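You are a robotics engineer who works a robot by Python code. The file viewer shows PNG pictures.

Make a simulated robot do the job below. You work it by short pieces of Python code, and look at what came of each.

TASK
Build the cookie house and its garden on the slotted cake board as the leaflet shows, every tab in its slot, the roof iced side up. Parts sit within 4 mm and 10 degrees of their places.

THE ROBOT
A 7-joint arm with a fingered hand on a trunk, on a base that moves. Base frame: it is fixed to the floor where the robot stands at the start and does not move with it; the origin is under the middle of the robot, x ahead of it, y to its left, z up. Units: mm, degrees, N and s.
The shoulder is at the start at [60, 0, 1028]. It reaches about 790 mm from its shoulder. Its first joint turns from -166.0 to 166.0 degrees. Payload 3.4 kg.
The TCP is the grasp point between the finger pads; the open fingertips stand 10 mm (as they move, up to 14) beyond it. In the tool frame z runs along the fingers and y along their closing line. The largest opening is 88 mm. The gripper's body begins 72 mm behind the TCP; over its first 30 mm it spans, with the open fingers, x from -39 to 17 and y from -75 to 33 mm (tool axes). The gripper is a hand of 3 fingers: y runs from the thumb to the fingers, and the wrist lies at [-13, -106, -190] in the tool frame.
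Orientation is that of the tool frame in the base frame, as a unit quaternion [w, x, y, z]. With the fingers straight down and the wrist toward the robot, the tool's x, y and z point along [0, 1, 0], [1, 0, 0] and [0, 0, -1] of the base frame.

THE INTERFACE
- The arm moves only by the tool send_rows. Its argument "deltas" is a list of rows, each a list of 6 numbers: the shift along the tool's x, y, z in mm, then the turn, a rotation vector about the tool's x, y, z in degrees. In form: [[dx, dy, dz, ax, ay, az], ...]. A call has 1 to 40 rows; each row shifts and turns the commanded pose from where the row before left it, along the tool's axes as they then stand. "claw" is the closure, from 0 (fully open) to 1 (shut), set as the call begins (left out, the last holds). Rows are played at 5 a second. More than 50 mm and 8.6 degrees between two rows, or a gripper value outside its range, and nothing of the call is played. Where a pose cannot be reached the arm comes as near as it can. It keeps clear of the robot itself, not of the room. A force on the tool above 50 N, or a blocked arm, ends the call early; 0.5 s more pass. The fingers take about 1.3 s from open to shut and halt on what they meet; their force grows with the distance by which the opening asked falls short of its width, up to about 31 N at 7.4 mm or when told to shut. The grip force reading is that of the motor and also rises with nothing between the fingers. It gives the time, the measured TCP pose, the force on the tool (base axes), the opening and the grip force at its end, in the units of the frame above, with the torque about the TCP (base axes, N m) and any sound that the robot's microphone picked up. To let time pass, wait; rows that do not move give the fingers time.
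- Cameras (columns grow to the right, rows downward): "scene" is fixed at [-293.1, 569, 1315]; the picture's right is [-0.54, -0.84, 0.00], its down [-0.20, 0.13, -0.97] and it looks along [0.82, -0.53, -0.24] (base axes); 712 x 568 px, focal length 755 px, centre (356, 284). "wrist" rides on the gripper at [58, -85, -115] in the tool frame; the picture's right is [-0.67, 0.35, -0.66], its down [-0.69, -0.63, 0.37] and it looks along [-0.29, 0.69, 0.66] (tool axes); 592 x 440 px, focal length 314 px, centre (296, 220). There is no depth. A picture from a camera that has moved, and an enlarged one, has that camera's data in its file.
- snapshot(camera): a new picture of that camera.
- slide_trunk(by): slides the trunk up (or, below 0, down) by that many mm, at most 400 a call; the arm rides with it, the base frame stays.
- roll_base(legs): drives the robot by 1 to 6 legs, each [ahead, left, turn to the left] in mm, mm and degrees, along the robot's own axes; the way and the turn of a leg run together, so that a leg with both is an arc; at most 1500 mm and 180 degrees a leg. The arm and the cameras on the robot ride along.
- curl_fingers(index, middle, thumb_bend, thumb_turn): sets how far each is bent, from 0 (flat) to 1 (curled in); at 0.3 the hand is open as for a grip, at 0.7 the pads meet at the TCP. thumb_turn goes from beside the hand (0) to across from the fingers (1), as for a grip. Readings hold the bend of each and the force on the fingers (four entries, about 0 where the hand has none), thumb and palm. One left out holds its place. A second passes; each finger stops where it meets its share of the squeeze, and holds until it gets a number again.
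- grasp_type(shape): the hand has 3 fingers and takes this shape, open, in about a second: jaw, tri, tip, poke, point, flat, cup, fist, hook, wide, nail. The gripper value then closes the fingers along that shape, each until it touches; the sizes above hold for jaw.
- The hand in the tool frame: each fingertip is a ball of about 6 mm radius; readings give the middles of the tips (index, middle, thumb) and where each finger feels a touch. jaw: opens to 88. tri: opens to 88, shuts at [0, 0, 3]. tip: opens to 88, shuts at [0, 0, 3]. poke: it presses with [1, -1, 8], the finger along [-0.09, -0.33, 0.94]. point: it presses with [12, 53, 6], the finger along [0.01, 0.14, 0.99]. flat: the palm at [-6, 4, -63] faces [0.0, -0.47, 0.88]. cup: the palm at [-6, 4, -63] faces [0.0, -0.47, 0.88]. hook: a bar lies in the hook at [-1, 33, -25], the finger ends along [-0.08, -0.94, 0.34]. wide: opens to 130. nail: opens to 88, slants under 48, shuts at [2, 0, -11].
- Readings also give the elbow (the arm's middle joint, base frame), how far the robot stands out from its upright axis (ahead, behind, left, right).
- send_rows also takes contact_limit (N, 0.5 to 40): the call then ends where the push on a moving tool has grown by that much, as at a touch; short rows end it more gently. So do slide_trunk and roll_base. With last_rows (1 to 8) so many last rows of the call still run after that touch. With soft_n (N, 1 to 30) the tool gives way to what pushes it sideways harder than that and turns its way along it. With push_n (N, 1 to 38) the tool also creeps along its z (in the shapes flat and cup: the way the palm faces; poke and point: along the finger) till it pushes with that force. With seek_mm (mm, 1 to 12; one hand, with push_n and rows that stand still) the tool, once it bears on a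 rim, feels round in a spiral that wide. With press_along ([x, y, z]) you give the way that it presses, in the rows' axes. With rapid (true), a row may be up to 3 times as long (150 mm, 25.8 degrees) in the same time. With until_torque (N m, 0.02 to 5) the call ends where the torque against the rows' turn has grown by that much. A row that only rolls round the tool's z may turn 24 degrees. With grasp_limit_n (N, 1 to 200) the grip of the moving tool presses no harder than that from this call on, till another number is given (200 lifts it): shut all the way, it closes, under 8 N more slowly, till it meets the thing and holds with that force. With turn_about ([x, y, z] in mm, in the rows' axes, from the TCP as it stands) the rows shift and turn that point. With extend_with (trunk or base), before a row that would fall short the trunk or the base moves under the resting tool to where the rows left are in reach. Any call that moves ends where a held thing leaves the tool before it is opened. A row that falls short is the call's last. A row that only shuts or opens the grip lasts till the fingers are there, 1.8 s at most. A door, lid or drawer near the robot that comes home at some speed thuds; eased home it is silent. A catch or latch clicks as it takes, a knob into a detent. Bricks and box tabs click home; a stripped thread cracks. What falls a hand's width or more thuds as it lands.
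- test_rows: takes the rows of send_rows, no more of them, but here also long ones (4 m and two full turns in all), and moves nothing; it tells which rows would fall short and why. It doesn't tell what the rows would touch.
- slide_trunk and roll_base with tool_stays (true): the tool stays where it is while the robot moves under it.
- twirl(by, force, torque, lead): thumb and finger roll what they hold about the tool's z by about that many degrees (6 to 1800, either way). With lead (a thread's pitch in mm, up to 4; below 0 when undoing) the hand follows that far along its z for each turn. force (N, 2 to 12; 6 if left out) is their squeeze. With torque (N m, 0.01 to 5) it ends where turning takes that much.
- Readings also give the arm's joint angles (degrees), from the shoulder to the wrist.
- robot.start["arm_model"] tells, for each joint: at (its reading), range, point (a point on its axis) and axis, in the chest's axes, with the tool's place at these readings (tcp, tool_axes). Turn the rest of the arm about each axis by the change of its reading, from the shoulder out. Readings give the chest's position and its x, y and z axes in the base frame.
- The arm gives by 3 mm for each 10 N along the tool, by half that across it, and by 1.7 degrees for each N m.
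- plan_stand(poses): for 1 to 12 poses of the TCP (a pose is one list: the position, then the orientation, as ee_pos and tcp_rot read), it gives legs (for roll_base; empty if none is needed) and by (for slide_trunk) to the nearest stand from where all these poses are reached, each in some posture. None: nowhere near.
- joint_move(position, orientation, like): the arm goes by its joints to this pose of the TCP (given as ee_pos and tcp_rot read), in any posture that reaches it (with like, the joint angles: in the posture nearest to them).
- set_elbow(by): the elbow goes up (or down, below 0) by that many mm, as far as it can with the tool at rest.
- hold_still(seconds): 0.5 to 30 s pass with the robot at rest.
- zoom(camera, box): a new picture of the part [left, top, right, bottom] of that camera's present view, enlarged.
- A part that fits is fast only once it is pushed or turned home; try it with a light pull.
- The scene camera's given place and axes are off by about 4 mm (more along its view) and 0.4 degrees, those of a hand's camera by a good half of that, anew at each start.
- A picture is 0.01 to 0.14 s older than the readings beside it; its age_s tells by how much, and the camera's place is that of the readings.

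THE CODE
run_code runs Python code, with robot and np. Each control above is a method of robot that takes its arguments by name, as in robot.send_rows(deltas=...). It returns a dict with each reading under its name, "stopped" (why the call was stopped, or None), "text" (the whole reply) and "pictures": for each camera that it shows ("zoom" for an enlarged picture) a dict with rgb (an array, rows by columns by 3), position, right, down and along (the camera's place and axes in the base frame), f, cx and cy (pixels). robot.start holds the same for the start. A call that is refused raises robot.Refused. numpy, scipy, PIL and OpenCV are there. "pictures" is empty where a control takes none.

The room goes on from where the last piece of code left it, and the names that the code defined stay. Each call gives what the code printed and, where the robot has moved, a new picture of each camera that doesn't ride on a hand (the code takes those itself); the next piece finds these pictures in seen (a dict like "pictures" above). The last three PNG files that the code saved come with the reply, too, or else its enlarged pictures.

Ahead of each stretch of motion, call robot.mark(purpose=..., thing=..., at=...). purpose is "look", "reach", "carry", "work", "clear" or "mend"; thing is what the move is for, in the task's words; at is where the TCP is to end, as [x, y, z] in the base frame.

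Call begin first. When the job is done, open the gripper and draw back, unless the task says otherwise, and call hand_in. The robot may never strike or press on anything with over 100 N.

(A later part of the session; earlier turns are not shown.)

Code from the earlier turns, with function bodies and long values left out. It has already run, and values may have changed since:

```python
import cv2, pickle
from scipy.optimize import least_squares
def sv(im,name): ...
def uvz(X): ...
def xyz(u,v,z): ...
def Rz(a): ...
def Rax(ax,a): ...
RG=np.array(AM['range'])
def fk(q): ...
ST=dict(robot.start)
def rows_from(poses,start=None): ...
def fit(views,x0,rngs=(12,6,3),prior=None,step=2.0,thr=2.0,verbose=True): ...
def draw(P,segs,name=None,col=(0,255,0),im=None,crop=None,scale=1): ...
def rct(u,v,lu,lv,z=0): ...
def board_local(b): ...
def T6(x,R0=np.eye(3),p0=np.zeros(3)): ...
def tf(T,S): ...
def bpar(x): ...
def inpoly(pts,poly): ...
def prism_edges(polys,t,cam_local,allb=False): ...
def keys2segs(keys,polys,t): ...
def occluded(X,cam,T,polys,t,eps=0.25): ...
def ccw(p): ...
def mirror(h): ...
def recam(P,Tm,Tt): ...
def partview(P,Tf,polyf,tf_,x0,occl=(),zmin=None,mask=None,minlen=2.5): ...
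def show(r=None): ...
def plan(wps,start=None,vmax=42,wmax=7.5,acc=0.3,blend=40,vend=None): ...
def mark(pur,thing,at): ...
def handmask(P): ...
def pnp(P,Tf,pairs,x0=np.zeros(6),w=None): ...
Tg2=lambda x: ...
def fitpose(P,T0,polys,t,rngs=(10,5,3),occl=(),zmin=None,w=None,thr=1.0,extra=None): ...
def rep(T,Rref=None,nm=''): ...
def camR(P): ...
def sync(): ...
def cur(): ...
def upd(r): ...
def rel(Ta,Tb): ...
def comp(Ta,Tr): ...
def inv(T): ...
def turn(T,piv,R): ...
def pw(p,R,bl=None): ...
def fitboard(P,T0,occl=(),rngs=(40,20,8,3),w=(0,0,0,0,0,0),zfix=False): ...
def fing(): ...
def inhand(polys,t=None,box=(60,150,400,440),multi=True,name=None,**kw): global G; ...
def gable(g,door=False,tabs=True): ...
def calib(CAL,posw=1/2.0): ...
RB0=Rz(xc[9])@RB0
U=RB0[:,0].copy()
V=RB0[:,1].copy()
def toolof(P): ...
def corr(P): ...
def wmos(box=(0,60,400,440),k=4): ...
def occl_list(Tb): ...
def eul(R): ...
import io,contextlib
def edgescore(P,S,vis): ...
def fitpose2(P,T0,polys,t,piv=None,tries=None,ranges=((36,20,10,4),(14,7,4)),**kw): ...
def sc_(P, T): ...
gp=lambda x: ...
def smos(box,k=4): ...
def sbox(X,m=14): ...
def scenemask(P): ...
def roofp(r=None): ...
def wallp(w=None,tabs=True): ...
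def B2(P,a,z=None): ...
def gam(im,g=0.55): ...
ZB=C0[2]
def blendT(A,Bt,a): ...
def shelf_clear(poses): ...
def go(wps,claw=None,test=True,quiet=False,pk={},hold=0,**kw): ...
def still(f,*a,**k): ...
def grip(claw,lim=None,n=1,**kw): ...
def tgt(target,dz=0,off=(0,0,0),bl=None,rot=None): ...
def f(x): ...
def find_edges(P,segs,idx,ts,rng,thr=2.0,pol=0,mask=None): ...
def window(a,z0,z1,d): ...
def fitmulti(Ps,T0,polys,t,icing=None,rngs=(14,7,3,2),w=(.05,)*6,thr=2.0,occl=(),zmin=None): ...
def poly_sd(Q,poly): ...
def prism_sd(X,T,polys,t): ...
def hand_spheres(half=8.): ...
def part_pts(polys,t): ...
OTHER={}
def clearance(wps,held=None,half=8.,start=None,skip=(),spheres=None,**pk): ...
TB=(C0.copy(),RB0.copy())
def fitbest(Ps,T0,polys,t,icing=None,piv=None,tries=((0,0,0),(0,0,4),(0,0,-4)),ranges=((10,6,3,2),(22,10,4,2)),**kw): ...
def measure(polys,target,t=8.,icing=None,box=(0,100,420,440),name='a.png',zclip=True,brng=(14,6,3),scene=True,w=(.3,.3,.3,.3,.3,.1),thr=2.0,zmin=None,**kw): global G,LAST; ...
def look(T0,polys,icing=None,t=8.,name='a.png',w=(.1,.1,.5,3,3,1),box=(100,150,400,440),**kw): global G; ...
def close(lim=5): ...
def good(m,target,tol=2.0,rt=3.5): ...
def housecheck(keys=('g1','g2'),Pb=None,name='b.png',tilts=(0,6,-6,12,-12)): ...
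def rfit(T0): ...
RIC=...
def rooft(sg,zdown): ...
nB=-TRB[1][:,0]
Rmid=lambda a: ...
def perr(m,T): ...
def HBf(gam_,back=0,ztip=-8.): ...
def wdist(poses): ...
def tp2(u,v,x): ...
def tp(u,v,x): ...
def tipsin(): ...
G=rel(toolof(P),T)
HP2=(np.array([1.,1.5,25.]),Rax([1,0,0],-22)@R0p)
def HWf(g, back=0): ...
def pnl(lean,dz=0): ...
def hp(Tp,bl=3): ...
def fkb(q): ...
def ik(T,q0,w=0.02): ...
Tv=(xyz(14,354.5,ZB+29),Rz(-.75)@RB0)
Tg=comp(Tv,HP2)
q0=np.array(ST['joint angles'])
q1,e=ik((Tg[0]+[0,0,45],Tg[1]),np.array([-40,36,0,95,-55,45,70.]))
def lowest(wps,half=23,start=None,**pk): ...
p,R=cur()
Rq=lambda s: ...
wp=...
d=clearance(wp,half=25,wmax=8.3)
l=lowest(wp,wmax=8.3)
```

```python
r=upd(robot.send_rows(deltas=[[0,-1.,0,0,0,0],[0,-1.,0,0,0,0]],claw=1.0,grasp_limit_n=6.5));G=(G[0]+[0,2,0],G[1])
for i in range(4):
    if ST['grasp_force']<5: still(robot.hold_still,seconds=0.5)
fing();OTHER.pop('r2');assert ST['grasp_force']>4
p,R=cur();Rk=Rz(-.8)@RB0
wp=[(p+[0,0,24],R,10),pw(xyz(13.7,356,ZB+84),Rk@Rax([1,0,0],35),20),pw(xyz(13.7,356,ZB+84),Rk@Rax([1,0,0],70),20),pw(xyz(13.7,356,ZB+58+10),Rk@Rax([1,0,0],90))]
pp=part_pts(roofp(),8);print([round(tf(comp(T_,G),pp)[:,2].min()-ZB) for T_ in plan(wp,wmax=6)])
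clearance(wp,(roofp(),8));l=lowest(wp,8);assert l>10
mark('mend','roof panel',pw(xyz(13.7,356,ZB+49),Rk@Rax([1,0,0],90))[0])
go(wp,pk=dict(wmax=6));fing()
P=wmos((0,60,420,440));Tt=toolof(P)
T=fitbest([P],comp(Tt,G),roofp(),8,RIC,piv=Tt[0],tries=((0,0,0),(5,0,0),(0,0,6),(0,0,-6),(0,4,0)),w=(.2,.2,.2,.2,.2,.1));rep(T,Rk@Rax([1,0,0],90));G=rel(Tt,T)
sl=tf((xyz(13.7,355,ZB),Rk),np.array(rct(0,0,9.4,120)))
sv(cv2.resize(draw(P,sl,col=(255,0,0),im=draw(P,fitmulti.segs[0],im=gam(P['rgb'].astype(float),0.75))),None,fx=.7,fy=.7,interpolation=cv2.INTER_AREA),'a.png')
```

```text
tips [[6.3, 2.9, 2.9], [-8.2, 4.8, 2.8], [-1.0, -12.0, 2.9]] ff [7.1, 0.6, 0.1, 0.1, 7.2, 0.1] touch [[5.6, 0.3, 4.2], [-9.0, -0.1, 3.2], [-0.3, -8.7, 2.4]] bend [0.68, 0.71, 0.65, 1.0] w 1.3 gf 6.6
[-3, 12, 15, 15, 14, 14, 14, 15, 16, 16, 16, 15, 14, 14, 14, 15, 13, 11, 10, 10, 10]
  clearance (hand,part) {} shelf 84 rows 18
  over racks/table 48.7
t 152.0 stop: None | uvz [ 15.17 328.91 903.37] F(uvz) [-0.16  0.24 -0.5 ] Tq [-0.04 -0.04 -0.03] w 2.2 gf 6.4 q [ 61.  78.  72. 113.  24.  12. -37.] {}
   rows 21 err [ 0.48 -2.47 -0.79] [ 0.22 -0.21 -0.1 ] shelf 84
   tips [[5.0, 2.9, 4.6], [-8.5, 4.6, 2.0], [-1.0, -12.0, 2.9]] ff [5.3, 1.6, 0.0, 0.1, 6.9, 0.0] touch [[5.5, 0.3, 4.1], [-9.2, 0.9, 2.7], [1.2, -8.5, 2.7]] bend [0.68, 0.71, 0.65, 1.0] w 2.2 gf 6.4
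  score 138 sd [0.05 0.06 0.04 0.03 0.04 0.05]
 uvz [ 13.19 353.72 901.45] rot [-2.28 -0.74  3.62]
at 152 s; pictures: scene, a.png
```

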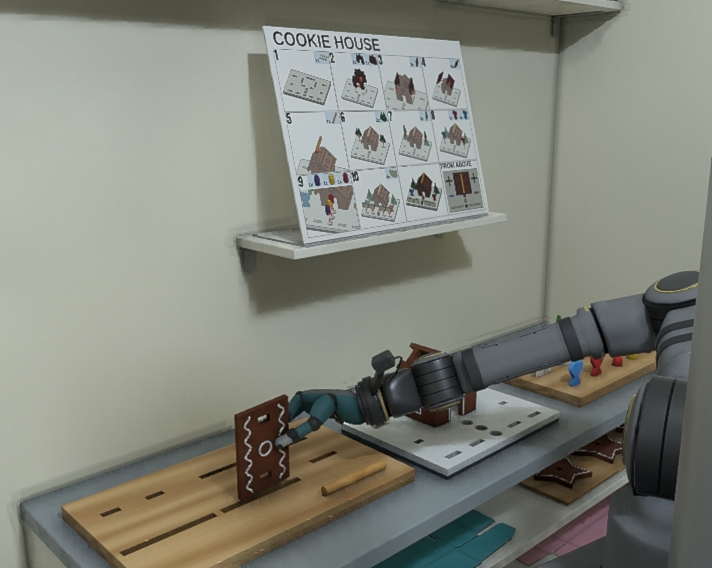

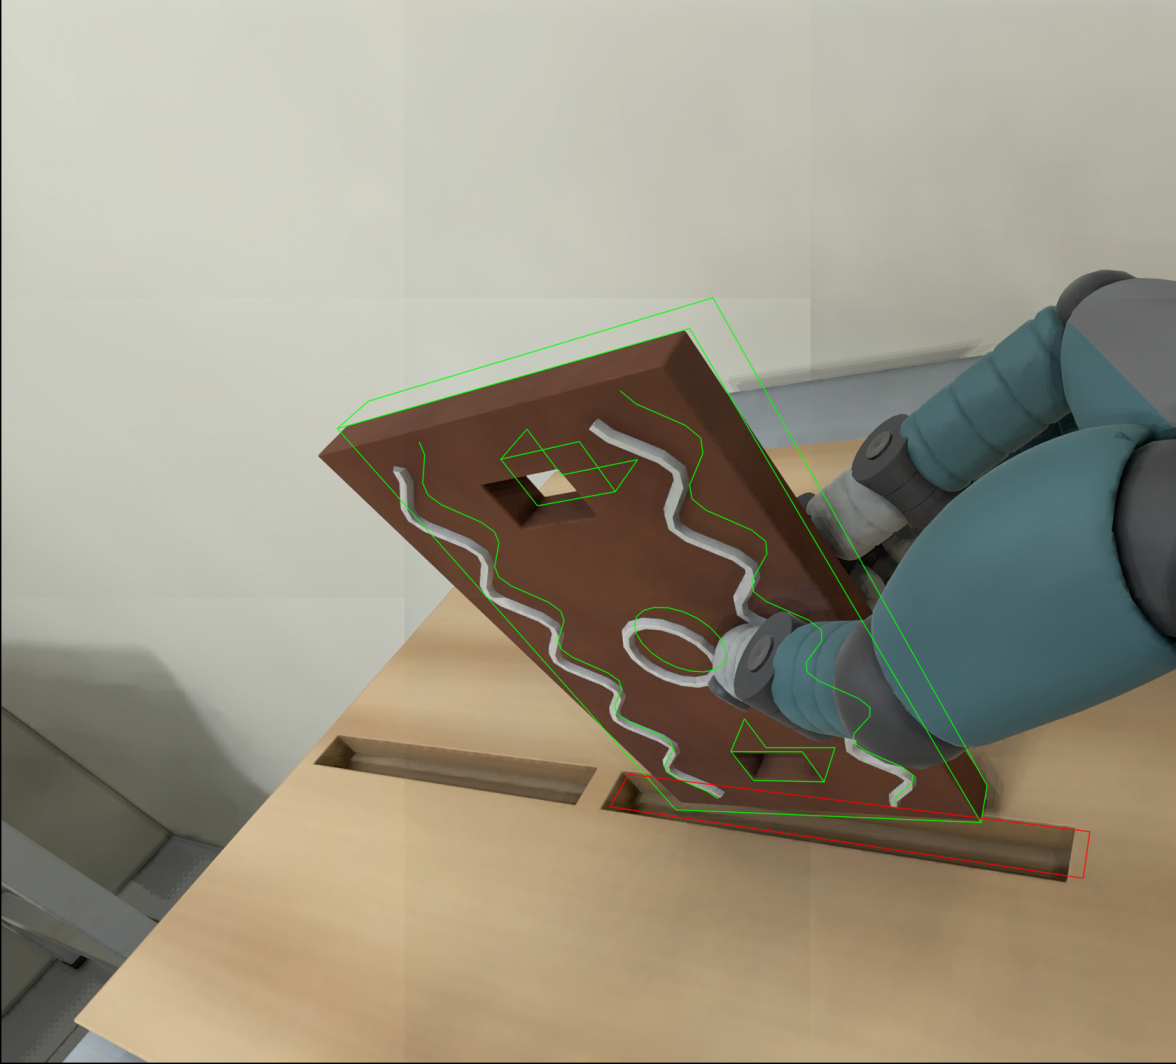

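```python
print('elbow',uvz(ST['elbow']))
Rs=Rk@Rax([1,0,0],90)
T=fitbest([P],T,roofp(),8,RIC,piv=tf(T,np.array([0,-50.,0])),tries=((0,0,4),(0,0,7),(0,0,10)),w=(.2,.2,.2,.2,.2,.1));rep(T,Rs);G=rel(Tt,T);sg=fitmulti.segs[0]
def fitslot(P,T0,L,Wd,occl=(),rngs=(16,8,3,2),free=True):
    x0=np.r_[np.zeros(6),L,Wd]
    def vis(X,Pq):
        ok=np.ones(len(X),bool)
        for o in occl:
            for d in ([0,0,0],[2,0,0],[-2,0,0]): ok&=~occluded(X+d,Pq['position'],*o)
        return ok
    v=dict(P=P,segs=lambda x:tf(T6(x,T0[1],T0[0]),np.array(rct(0,0,x[7],x[6]))),vis=vis,mask=P.get('mask'),pol=1)
    x=fit([v],x0,rngs,prior=lambda x:(x-x0)*np.array([.05,.05,1,30,30,.5,.1 if free else 30,.1 if free else 30]),step=1.)
    fitslot.segs=v['segs'](x);print('  slot size',x[6:]);return T6(x,T0[1],T0[0])
Tsl=fitslot(P,(xyz(13.2,357.5,ZB),Rk),118,9.8,occl=[(T,roofp(),8)]);rep(Tsl,Rk)
sv(cv2.resize(draw(P,fitslot.segs,col=(255,0,0),im=draw(P,sg,im=gam(P['rgb'].astype(float),0.75))),None,fx=.7,fy=.7,interpolation=cv2.INTER_AREA),'a.png')
S=smos([205,385,315,520],6);S['mask']=scenemask(S)
Ts_=fitbest([S],T,roofp(),8,RIC,tries=((0,0,0),),w=(.5,.5,.5,.2,.2,.1));rep(Ts_,Rs);sg=fitmulti.segs[0]
Tsl_s=fitslot(S,(xyz(13.7,356,ZB),Rk),118,9.8,occl=[(Ts_,roofp(),8)],rngs=(10,5,3));rep(Tsl_s,Rk)
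draw(S,fitslot.segs,'b.png',col=(255,0,0),im=draw(S,sg));
```

```text
elbow [-345.66   -0.52 1074.7 ]
  score 466 sd [0.02 0.04 0.02 0.02 0.01 0.02]
 uvz [ 11.19 354.83 900.29] rot [-2.83 -4.49  2.31]
  fit n,med|r|,inl: [(158, 0.08, 158)]
  slot size [119.78  11.17]
 uvz [ 13.46 357.81 835.96] rot [-0.    0.   -0.12]
  score 420 sd [0.37 0.16 0.19 0.02 0.04 0.04]
 uvz [ 12.2  352.73 899.57] rot [-3.28 -4.85  1.78]
  fit n,med|r|,inl: [(202, 0.06, 185)]
  slot size [119.14  11.  ]
 uvz [ 13.78 355.65 835.95] rot [ 0.  0. -0.]
at 152 s; pictures: a.png, b.png
```

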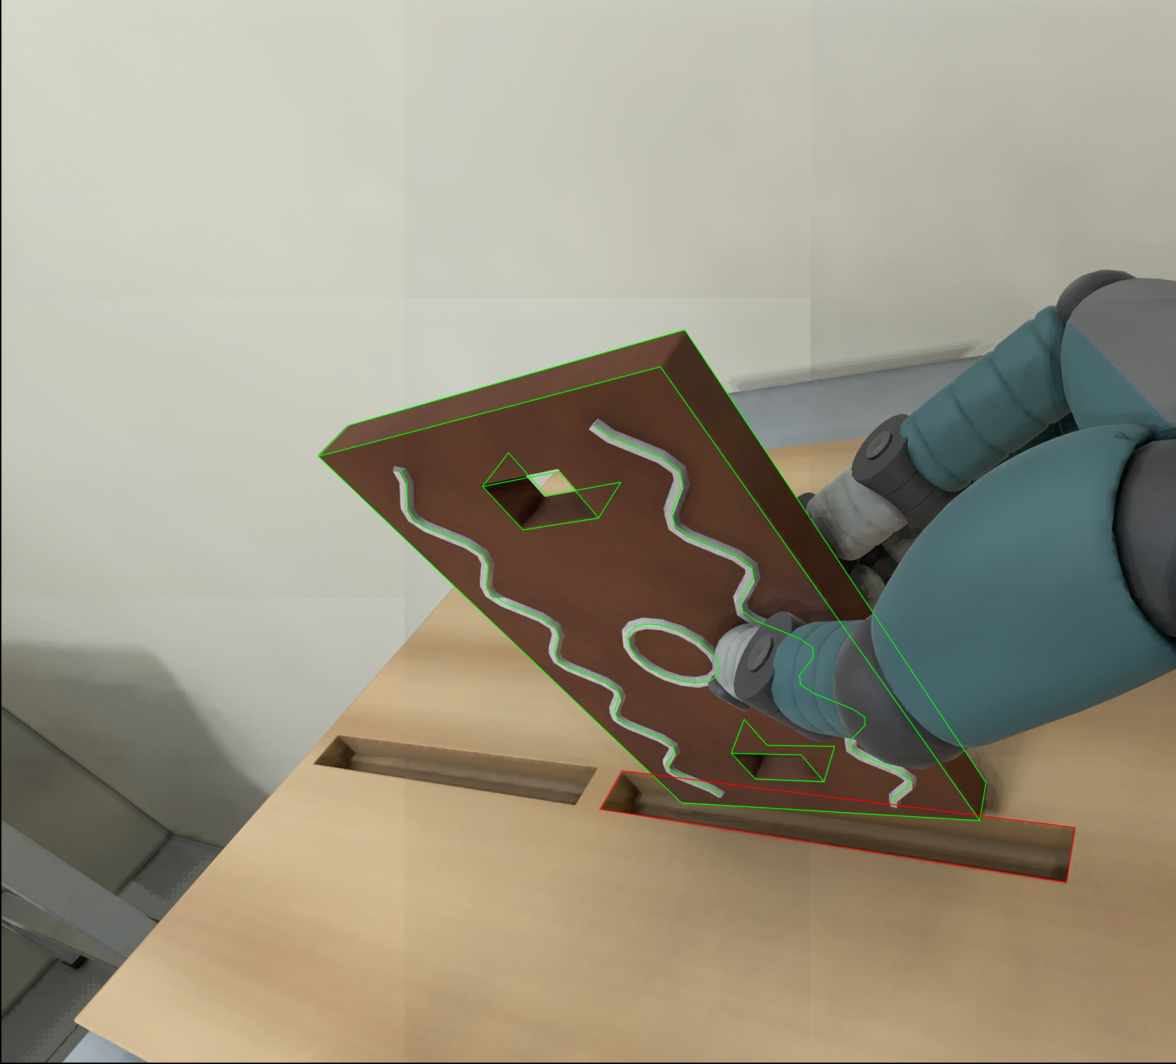

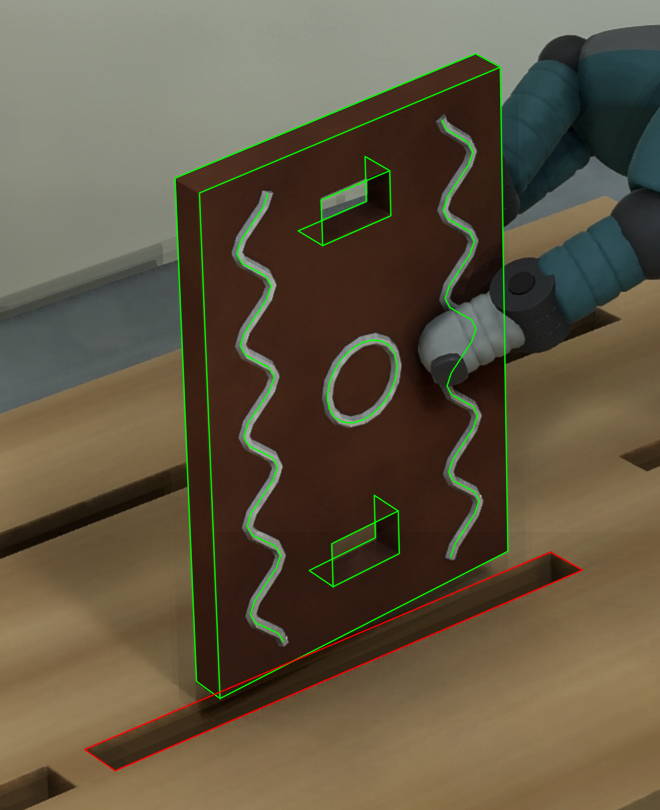

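```python
def hp(Tp,P,bl=None): T=comp(Tp,inv(G));T=comp(P['tcp'],rel(toolof(P),T));return (T[0],T[1]) if bl is None else (T[0],T[1],bl)
c=Tsl[0].copy()-0.4*U-1.5*V
wp=[hp((c+[0,0,58+4.5],Rs),P,2),hp((c+[0,0,58-10.5],Rs),P)]
lowest(wp,8)
go(wp,pk=dict(vmax=3,wmax=2.5),contact_limit=2.2);fing()
P=wmos((0,60,420,440));Tt=toolof(P)
T=fitbest([P],comp(Tt,G),roofp(),8,RIC,piv=Tt[0],w=(.2,.2,.2,.2,.2,.1),zmin=ZB+3);rep(T,Rs);G=rel(Tt,T)
S=smos([205,385,315,520],6);S['mask']=scenemask(S)
Ts_=fitbest([S],T,roofp(),8,RIC,tries=((0,0,0),),w=(.5,.5,.5,.2,.2,.1),zmin=ZB+3);rep(Ts_,Rs);draw(S,fitmulti.segs[0],'b.png');
```

```text
over racks/table 32.9
   EXTRA {'stopped in row 9': "the force on the tool changed by as much as was asked; the commanded pose now lies on the row's line, as far along as the tool got"}
   TEXT stopped in row 9: the force on the tool changed by as much as was asked; the commanded pose now lies on the row's line, as far along as the tool got
t 154.5 stop: stopped in row 9: the force on the tool changed by as much as was asked; the commanded pose now lies on the row's line, as far along as the tool got | uvz [ 16.16 331.91 885.6 ] F(uvz) [ 0.2  -0.04 -1.5 ] Tq [-0.02 -0.01 -0.01] w 2.3 gf 6.6 q [ 60.  80.  70. 113.  25.  10. -35.] {}
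   rows 9 err [0.35 0.35 0.16] [ 0.05 -0.14  0.26] shelf 144
   tips [[5.0, 2.9, 4.6], [-9.1, 6.1, 1.8], [-1.0, -12.0, 2.9]] ff [5.3, 2.0, 0.0, 0.0, 7.2, 0.1] touch [[4.7, -0.5, 3.4], [-8.3, 0.7, 2.0], [0.6, -7.6, 3.0]] bend [0.68, 0.7, 0.66, 1.0] w 2.3 gf 6.6
  score 364 sd [0.03 0.07 0.03 0.02 0.02 0.03]
 uvz [ 13.16 357.08 883.59] rot [ 0.21 -0.39  0.27]
  score 375 sd [0.38 0.17 0.2  0.03 0.05 0.05]
 uvz [ 13.55 354.87 883.27] rot [-0.33 -0.84 -0.65]
at 154 s; pictures: scene, b.png
```

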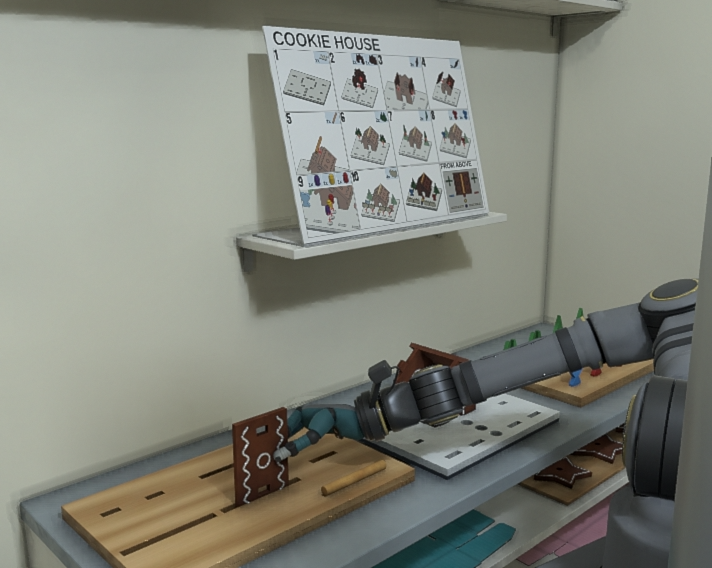

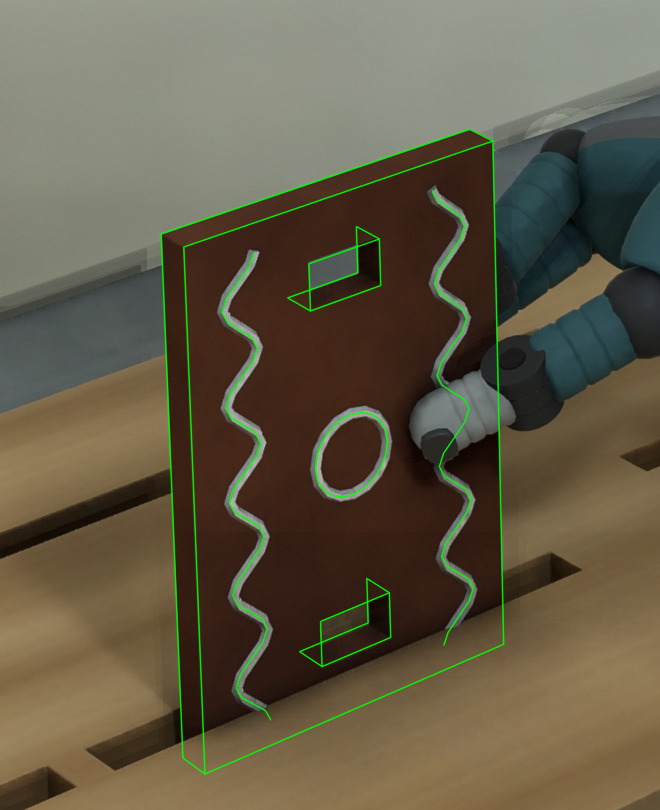

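```python
Tst=(xyz(13.4,355.5,884),Rs);OTHER['r2']=(rel(TB,Tst),roofp(),8.)
p,R=cur();Tpre=comp(Tst,HWf(12,38))
w0=[(p-32*R[:,2],R)]
wp=[(xyz(-38,305,905),blendT((p,R),Tpre,.35)[1],30),Tpre]
d=clearance(w0,half=22);d=clearance(wp,half=50,start=w0[-1]);lowest(wp,50,start=w0[-1])
print(robot.test_rows(deltas=rows_from(w0+plan(wp,start=w0[-1])+[comp(Tst,HWf(12))]))['text']);print(wdist(plan(wp,start=w0[-1])).round())
```

```text
clearance (hand,part) {'r2': (8.3, 99.0)} shelf 147 rows 4
  clearance (hand,part) {'r2': (24.2, 99.0)} shelf 148 rows 16
  over racks/table 41.1
would fall short: row 9, 10 (row 9: joint 4 at its end (1 is at the shoulder); short by 4.0 mm and 6.0 degrees; another posture of the arm reaches the last pose; with extend_with the robot looks for a place from which the rows are in reach)
fingertips at the last pose, as now bent (base frame): [[497.0, 208.0, 890.0], [493.0, 204.0, 877.0], [492.0, 222.0, 886.0]]
[376. 360. 334. 301. 271. 248. 236. 230. 233. 245. 263. 286. 312. 333. 346. 350.]
at 154 s; pictures: scene
```

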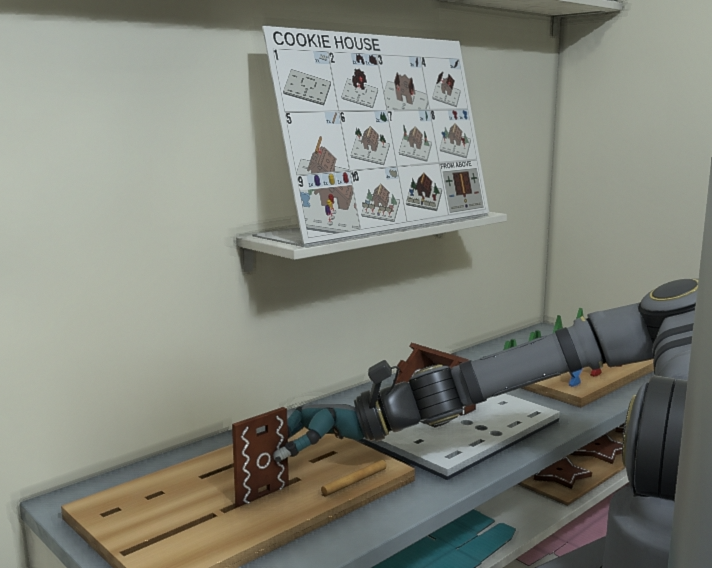

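```python
best=[]
for uu in(-18,-28):
  for vv in(310,335):
    for tilt in(0,20,35):
        Rm_=Rax(V,tilt)@blendT((p,R),Tpre,.45)[1]
        wp=[(xyz(uu,vv,900),Rm_,40),Tpre]
        with contextlib.redirect_stdout(io.StringIO()): d=clearance(wp,half=50,start=w0[-1])
        ps_=plan(wp,start=w0[-1]);best.append((uu,vv,tilt,round(d,1),round(wdist(ps_).min()),len(ps_)))
for b in best: print(b)
```

```text
(-18, 310, 0, 21.6, 248, 16)
(-18, 310, 20, 21.6, 251, 17)
(-18, 310, 35, 21.8, 264, 19)
(-18, 335, 0, 9.3, 251, 16)
(-18, 335, 20, 9.1, 256, 17)
(-18, 335, 35, 8.3, 270, 19)
(-28, 310, 0, 23.5, 242, 16)
(-28, 310, 20, 23.4, 245, 17)
(-28, 310, 35, 23.6, 258, 19)
(-28, 335, 0, 8.8, 245, 16)
(-28, 335, 20, 8.5, 249, 17)
(-28, 335, 35, 8.1, 264, 19)
at 154 s; pictures: none, as the robot has not moved
```

```python
wp=[(xyz(-14,312,900),Rax(V,25)@blendT((p,R),Tpre,.45)[1],40),Tpre]
d=clearance(wp,half=50,start=w0[-1]);l=lowest(wp,50,start=w0[-1])
t=robot.test_rows(deltas=rows_from(w0+plan(wp,start=w0[-1])+[comp(Tst,HWf(12))]))['text'];print(t);assert 'every row' in t and d>8
mark('clear','roof panel',w0[-1][0])
grip(0.62);go(w0,pk=dict(vmax=18))
mark('reach','roof panel',comp(Tst,HWf(12))[0])
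go(wp,claw=0.0);fing()
T=look(Tst,roofp(),RIC,box=(0,60,420,440),w=(.1,.1,.3,.3,.1,.3));tipsin()
```

```text
clearance (hand,part) {'r2': (20.4, 99.0)} shelf 147 rows 17
  over racks/table 32.1
every row is in reach
fingertips at the last pose, as now bent (base frame): [[497.0, 208.0, 890.0], [493.0, 204.0, 877.0], [492.0, 222.0, 886.0]]
t 156.0 stop: None | uvz [ 16.09 331.92 885.7 ] F(uvz) [-0.47 -0.31  1.  ] Tq [-0.04 -0.   -0.02] w 32.9 gf 0.1 q [ 60.  80.  70. 113.  25.  11. -35.] {}
   tips [[4.6, 23.5, 3.2], [-9.2, 22.5, 2.3], [-0.3, -22.6, 2.4]] ff [0.1, 0.0, 0.1, 0.0, 0.0, 0.0] touch None bend [0.55, 0.55, 0.56, 1.0] w 32.9 gf 0.1
t 157.3 stop: None | uvz [ 13.88 301.93 895.63] F(uvz) [-0.53 -0.1  -0.3 ] Tq [ 0.    0.02 -0.02] w 33.0 gf 0.0 q [ 63.  76.  69. 112.  25.  16. -34.] {}
   rows 4 err [-1.41  0.19 -0.6 ] [-0.02 -0.01  0.04] shelf 147
t 161.2 stop: None | uvz [-26.26 355.28 894.23] F(uvz) [ 0.04  0.71 -0.3 ] Tq [ 0.    0.   -0.02] w 81.1 gf 0.0 q [  -3.   64.   55.  120.   52. -115.   49.] {}
   rows 17 err [-0.75 -0.76  0.93] [-0.13  0.24 -0.18] shelf 148
   tips [[4.7, 48.8, 1.5], [-9.7, 50.6, 2.9], [0.4, -49.4, 0.8]] ff [0.0, 0.1, 0.0, 0.0, 0.0, 0.0] touch None bend [0.31, 0.3, 0.34, 0.98] w 81.1 gf 0.0
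  score 409 sd [0.1  0.03 0.02 0.02 0.04 0.07]
 uvz [ 13.05 353.58 884.72] rot [89.75 -1.83 -1.43]
  G [ 0.74 -0.39 41.71]
  tip in part frame [-37.42  12.48  49.96]
  tip in part frame [-39.16  -1.88  51.75]
  tip in part frame [-40.94   8.74 -48.2 ]
at 170 s; pictures: scene, a.png
```

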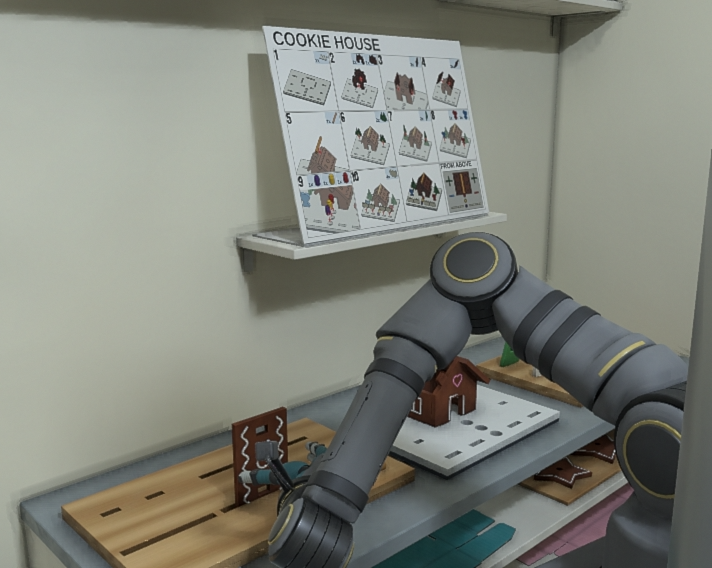

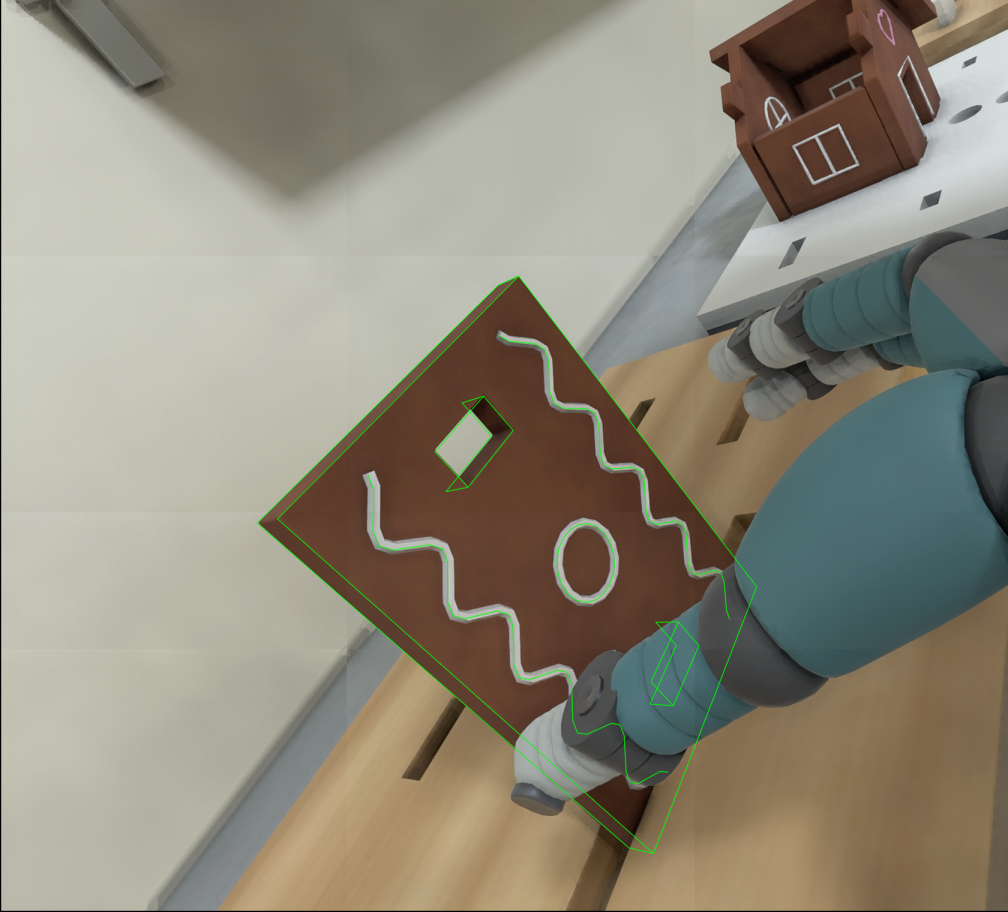

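```python
still(robot.hold_still,seconds=0.5);show();fing()
T=look(T,roofp(),RIC,box=(0,60,420,440),w=(.1,.1,.3,.3,.1,.3),name=None)
TRB=rooft(1,False);TRB=(TRB[0]+[0.1,0.2,0],TRB[1]);print(TRB)
Gm=G;G=inv(HWf(12));Tgr=comp(T,HWf(12));Tf=tgt(TRB);print(uvz(Tf[0]),uvz(Tf[0]+Tf[1]@[-13,-106,-190]),uvz(Tf[0]+Tf[1]@[58,-85,-115]))
Tp=tgt(TRB,off=40*nB)
wp=[(Tgr[0]+[0,0,30],Tgr[1],15),(xyz(25,270,960),blendT(Tgr,Tp,.45)[1],60),Tp]
print(robot.test_rows(deltas=rows_from([Tgr]+plan(wp,start=Tgr)+[Tf]))['text'])
clearance(wp,(roofp(),8),half=43,start=Tgr,skip=('r2',));clearance([Tf],half=46,start=Tp);lowest(wp+[Tf],43,start=Tgr);G=Gm
```

```text
t 172.8 stop: None | uvz [-25.87 355.59 893.7 ] F(uvz) [-0.92 -0.02  0.5 ] Tq [-0.02 -0.01  0.  ] w 81.1 gf 0.0 q [  -3.   64.   55.  120.   52. -115.   49.] {}
   tips [[4.7, 48.8, 1.5], [-9.7, 50.6, 2.9], [0.4, -49.4, 0.8]] ff [0.0, 0.0, 0.0, 0.0, 0.1, 0.1] touch None bend [0.31, 0.3, 0.34, 0.98] w 81.1 gf 0.0
  score 413 sd [0.09 0.03 0.02 0.02 0.04 0.07]
 uvz [ 13.05 353.59 884.72] rot [89.77 -1.83 -1.46]
  G [ 0.74 -0.41 41.72]
(array([35.1 , 32.84, 71.79]), array([[-0.  ,  1.  , -0.  ],
       [-0.64, -0.  , -0.77],
       [-0.77,  0.  ,  0.64]]))
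[ 36.49  33.96 909.07] [ 63.28 236.36 985.38] [117.14 163.63 931.37]
every row is in reach
fingertips at the last pose, as now bent (base frame): [[591.0, -138.0, 939.0], [577.0, -140.0, 941.0], [571.0, -63.0, 877.0]]
  clearance (hand,part) {} shelf 31 rows 19
  clearance (hand,part) {'g2': (24.3, 99.0), 'g1': (22.7, 99.0), 'wl': (10.8, 99.0), 'ra': (-4.7, 99.0)} shelf 33 rows 4
  over racks/table 29.5
at 184 s; pictures: scene, 1093_zoom.png, 1094_zoom.png, 1095_zoom.png
```

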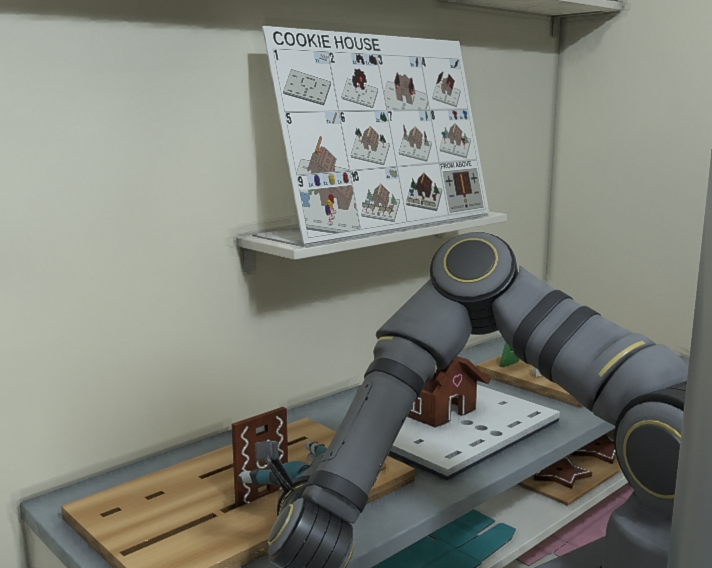

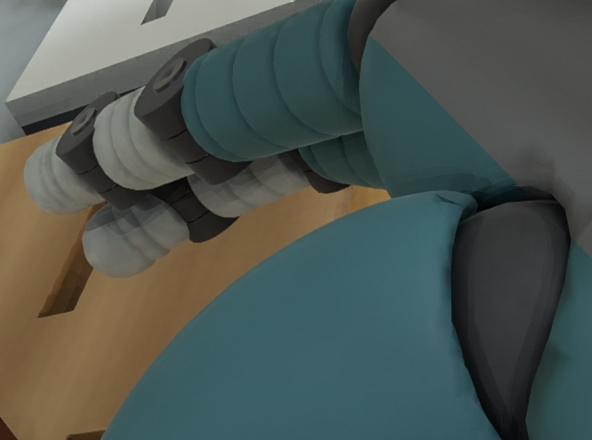

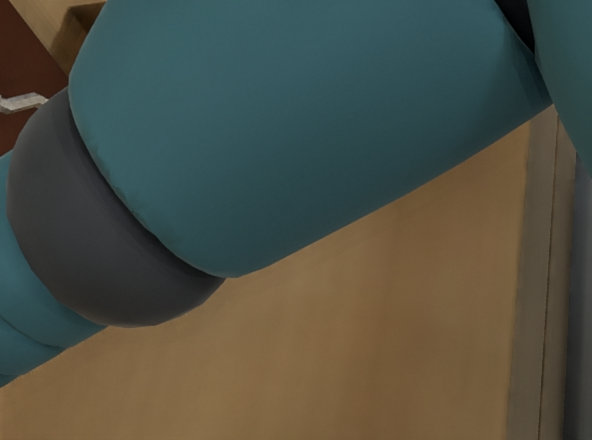

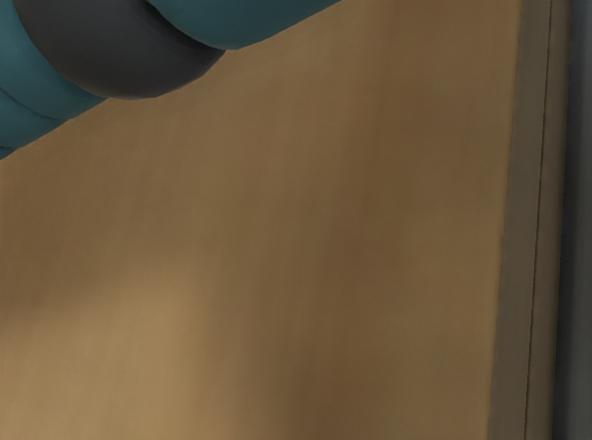

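```python
H=HWf(12,2.5);H=(H[0]+[0,0,-1.2],H[1])
Tgr=hp((T[0],T[1]),look.P) if False else comp(look.P['tcp'],rel(toolof(look.P),comp(T,H)))
mark('reach','roof panel',Tgr[0])
go([(Tgr[0]-16*T[1][:,0],Tgr[1],5),Tgr],pk=dict(vmax=8),contact_limit=1.8);fing()
T=look(T,roofp(),RIC,box=(0,60,420,440),w=(.1,.1,.3,.3,.1,.3));tipsin()
```

```text
t 186.6 stop: None | uvz [ 11.4  356.66 885.51] F(uvz) [-0.18 -0.37  0.4 ] Tq [ 0.02 -0.02  0.01] w 81.1 gf 0.1 q [ -13.   58.   42.  111.   59. -104.   50.] {}
   rows 7 err [ 0.49 -0.06 -2.02] [0.18 0.21 0.02] shelf 244
   tips [[4.7, 48.8, 1.5], [-9.7, 50.6, 2.9], [0.4, -49.4, 0.8]] ff [0.0, 0.1, 0.0, 0.0, 0.0, 0.1] touch None bend [0.31, 0.3, 0.34, 0.98] w 81.1 gf 0.1
  score 344 sd [0.07 0.04 0.02 0.02 0.04 0.05]
 uvz [ 13.28 354.72 884.43] rot [89.9  -1.03 -0.92]
  G [0.17 1.54 3.19]
  tip in part frame [-1.35  4.73 47.25]
  tip in part frame [-2.97 -9.65 49.01]
  tip in part frame [ -1.62   0.77 -50.97]
at 195 s; pictures: scene, a.png
```

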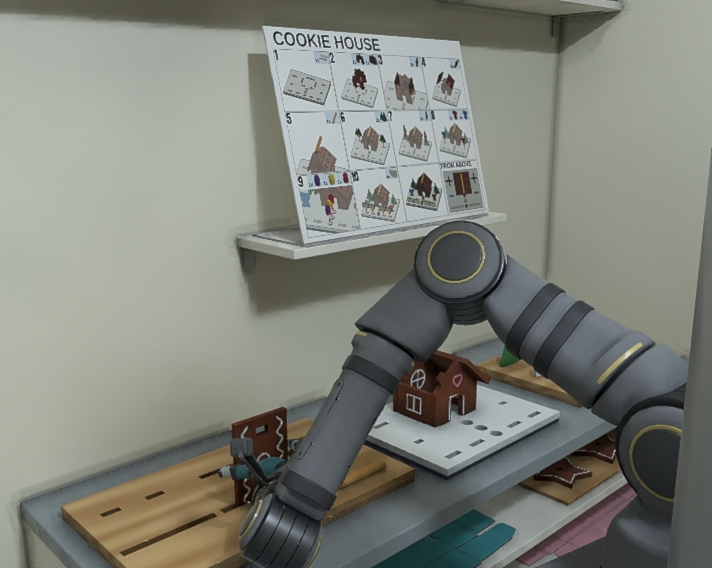

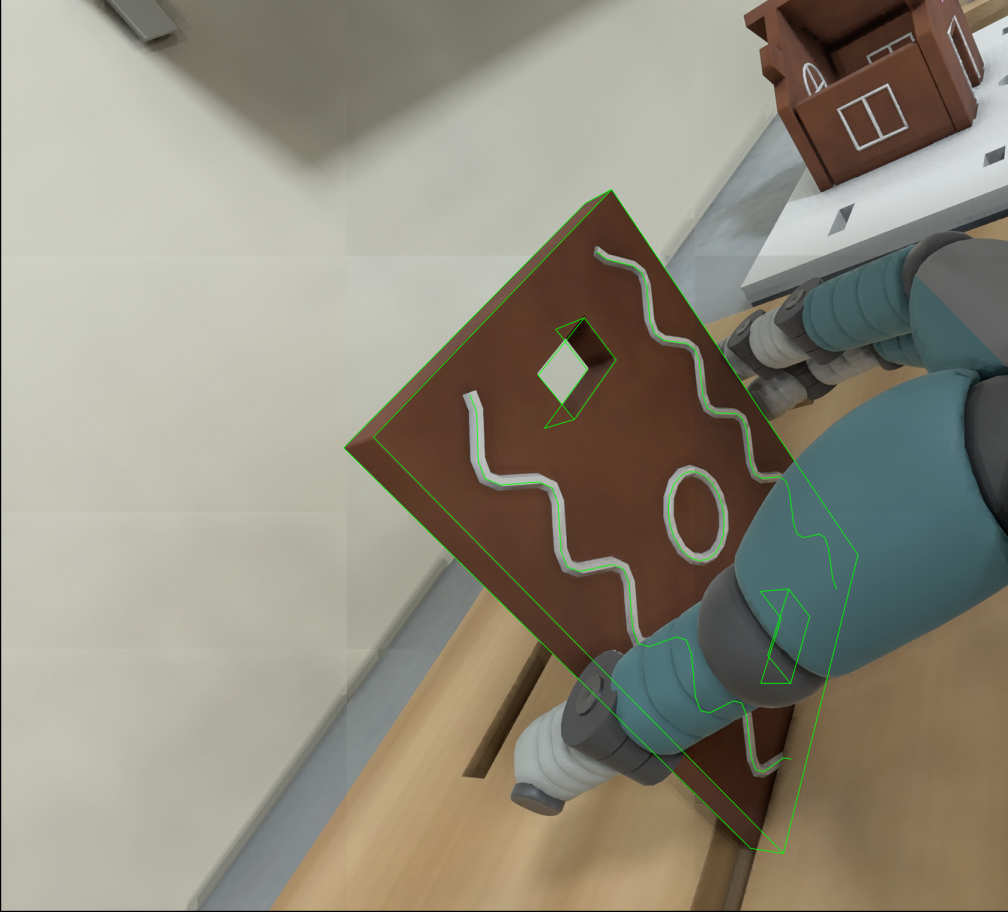

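```python
close(6.5)
T=look(T,roofp(),RIC,box=(0,60,420,440),w=(.1,.1,.3,.3,.1,.3),name=None);tipsin();G0=G
p,R=cur()
mark('carry','roof panel',tgt(TRB)[0])
go([(p+[0,0,5.5],R)],pk=dict(vmax=3),hold=3);fing();print(ST.get('mean force'))
T=look(comp(cur(),G),roofp(),RIC,box=(0,60,420,440),w=(.1,.1,.3,.3,.1,.3));tipsin();print(G[0]-G0[0],eul(G0[1].T@G[1]))
```

```text
t 198.5 stop: None | uvz [ 11.15 356.68 886.53] F(uvz) [-0.2  -0.47 -0.1 ] Tq [ 0.04 -0.01 -0.02] w 71.6 gf 6.5 q [ -13.   58.   42.  111.   59. -104.   50.] {}
   tips [[4.8, 43.3, 2.7], [-9.8, 43.4, 2.8], [0.9, -42.0, 2.3]] ff [5.1, 0.8, 0.0, 0.0, 6.1, 0.0] touch [[5.6, 38.4, -1.6], [-10.4, 39.5, 2.9], [-0.1, -38.0, 0.0]] bend [0.36, 0.35, 0.39, 0.98] w 71.6 gf 6.5
  score 321 sd [0.06 0.04 0.02 0.02 0.04 0.05]
 uvz [ 12.34 356.02 884.49] rot [89.86 -2.73 -0.26]
  G [0.03 0.3  2.19]
  tip in part frame [ 1.53  4.47 43.01]
  tip in part frame [-1.75 -9.76 43.09]
  tip in part frame [  0.37   0.87 -42.3 ]
  touch [-2.46  6.25 38.11]
  touch [ -1.79 -10.36  39.19]
  touch [ -2.1    0.42 -38.3 ]
t 200.0 stop: None | uvz [  9.91 358.9  892.83] F(uvz) [-0.45  0.29 -1.1 ] Tq [-0.04  0.04 -0.01] w 70.8 gf 6.9 q [ -15.   55.   40.  111.   62. -101.   51.] {}
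   rows 4 err [-1.24  2.22  0.8 ] [0.11 0.15 0.03] shelf 240
   tips [[4.8, 43.3, 2.7], [-9.2, 44.1, 2.5], [0.9, -42.0, 2.3]] ff [5.9, 1.7, 0.0, 0.1, 7.5, 0.0] touch [[5.6, 39.0, -1.0], [-8.9, 39.4, 2.9], [0.5, -37.5, 1.3]] bend [0.37, 0.36, 0.39, 0.98] w 70.8 gf 6.9
[-0.07, 0.14, -0.28]
  score 328 sd [0.05 0.03 0.02 0.02 0.03 0.04]
 uvz [ 11.05 357.06 891.58] rot [89.76 -3.12  0.21]
  G [0.34 0.52 2.03]
  tip in part frame [ 1.64  4.04 42.8 ]
  tip in part frame [-1.91 -9.51 43.55]
  tip in part frame [  0.49   0.61 -42.52]
  touch [-1.75  5.71 38.5 ]
  touch [-1.44 -9.3  38.85]
  touch [ -0.59   0.45 -38.02]
[ 0.3   0.22 -0.17] [-0.11  0.02  0.5 ]
at 200 s; pictures: scene, a.png
```

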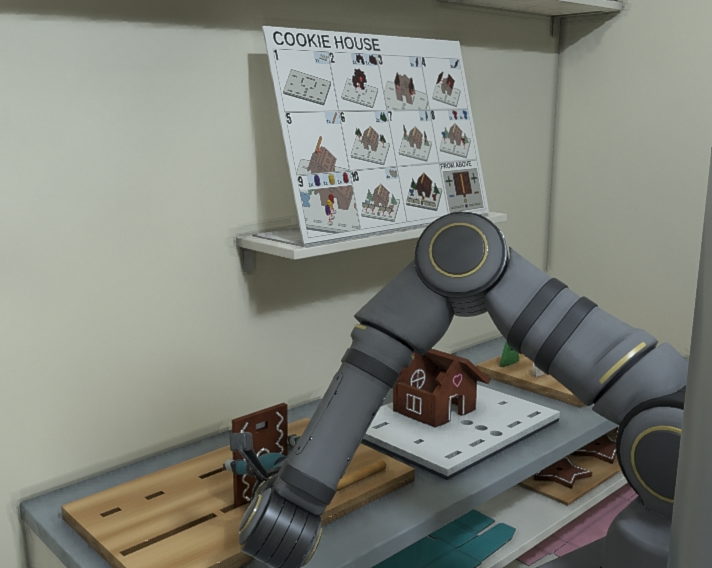

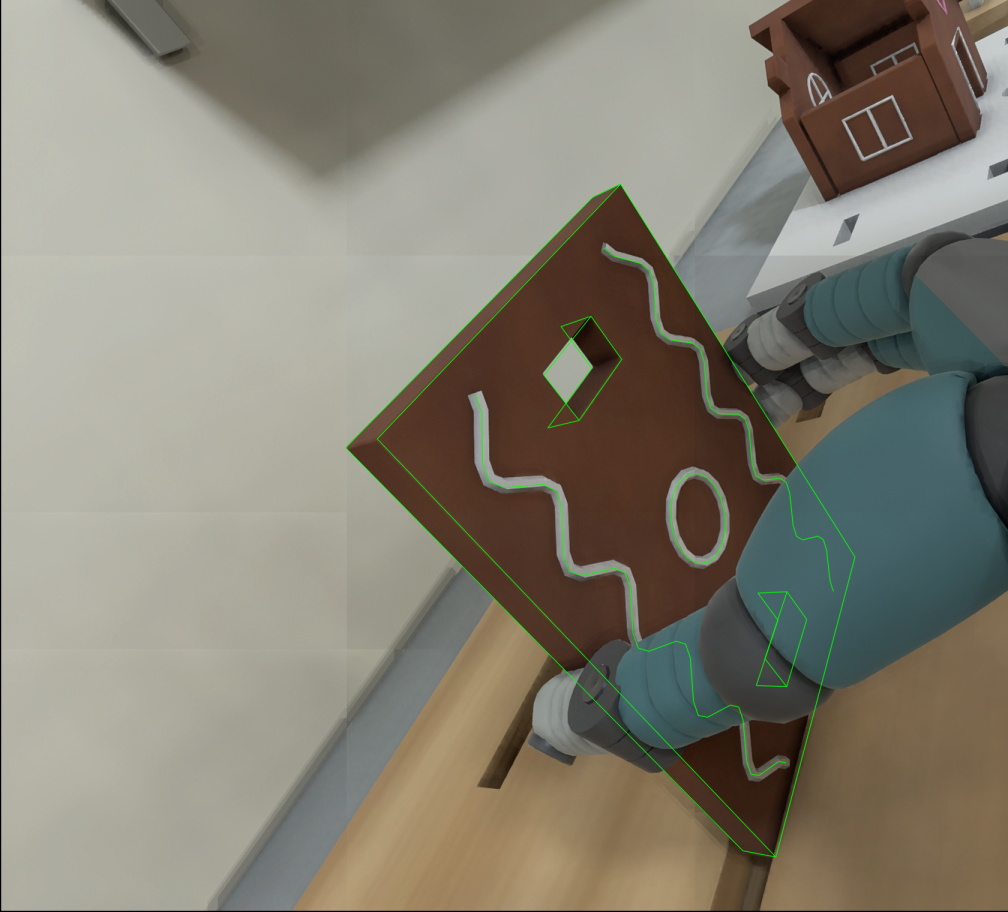

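```python
OTHER.pop('r2');p,R=cur();Tp=tgt(TRB,off=32*nB)
wp=[(p+[0,0,30],R,15),(xyz(25,270,955),blendT((p,R),Tp,.45)[1],60),(Tp[0]+25*RB0@nB+10*V,Tp[1],20),Tp]
d=clearance(wp,(roofp(),8),half=43);l=lowest(wp,43);assert d>8 and l>10
pp=part_pts(roofp(),8);print([round(tf(comp(T_,G),pp)[:,2].min()-ZB) for T_ in plan(wp,vmax=30,wmax=6)])
go(wp,pk=dict(vmax=30,wmax=6));fing()
m=measure(roofp(),TRB,icing=RIC,tries=((0,0,0),(0,0,5),(0,0,-5)),brng=(24,12,4,3),box=(0,0,480,440));perr(m,TRB)
```

```text
clearance (hand,part) {} shelf 30 rows 22
  over racks/table 36.0
[4, 21, 28, 30, 32, 35, 39, 43, 48, 52, 56, 60, 63, 66, 69, 72, 75, 79, 83, 86, 87, 82, 72, 69]
t 205.3 stop: None | uvz [ 34.04  55.94 936.22] F(uvz) [-0.45  0.29 -0.1 ] Tq [-0.02 -0.03  0.  ] w 70.8 gf 6.7 q [  -3.   59.   19.   64.   93. -103.  -66.] {}
   rows 24 err [-1.22  0.82  2.74] [-0.18 -0.33 -0.2 ] shelf 30
   tips [[4.8, 43.3, 2.7], [-9.2, 44.1, 2.5], [0.9, -42.0, 2.3]] ff [5.6, 1.6, 0.0, 0.0, 7.5, 0.0] touch [[6.4, 38.6, -0.5], [-9.3, 38.3, 2.6], [-0.2, -37.7, -0.8]] bend [0.37, 0.36, 0.39, 0.98] w 70.8 gf 6.7
  fit n,med|r|,inl: [(105, 0.52, 73)]
  score 340 sd [0.01 0.04 0.01 0.03 0.01 0.02]
  wrist only: part-target [-2.3  22.61 26.95] rot [-0.01 -0.67  0.32]
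  fit n,med|r|,inl: [(239, 0.26, 209), (198, 0.31, 169), (66, 2.26, 15), (79, 1.65, 24)]
  board off [-0.52 -0.58  0.18] [-0.07  0.25 -0.51]  G [0.65 0.07 1.35] dG [ 0.32 -0.44 -0.68] [-0.08 -0.35  0.27]
  part-target [-2.06 23.13 27.28] rot [-0.42 -0.78  0.55]
  true-cmd [-2.54  1.85  2.6 ]
  panel frame: above 35.77 along-ridge -2.06 along-slope -0.18 rot [ 0.08 -0.42  0.95]
at 205 s; pictures: scene, a.png
```

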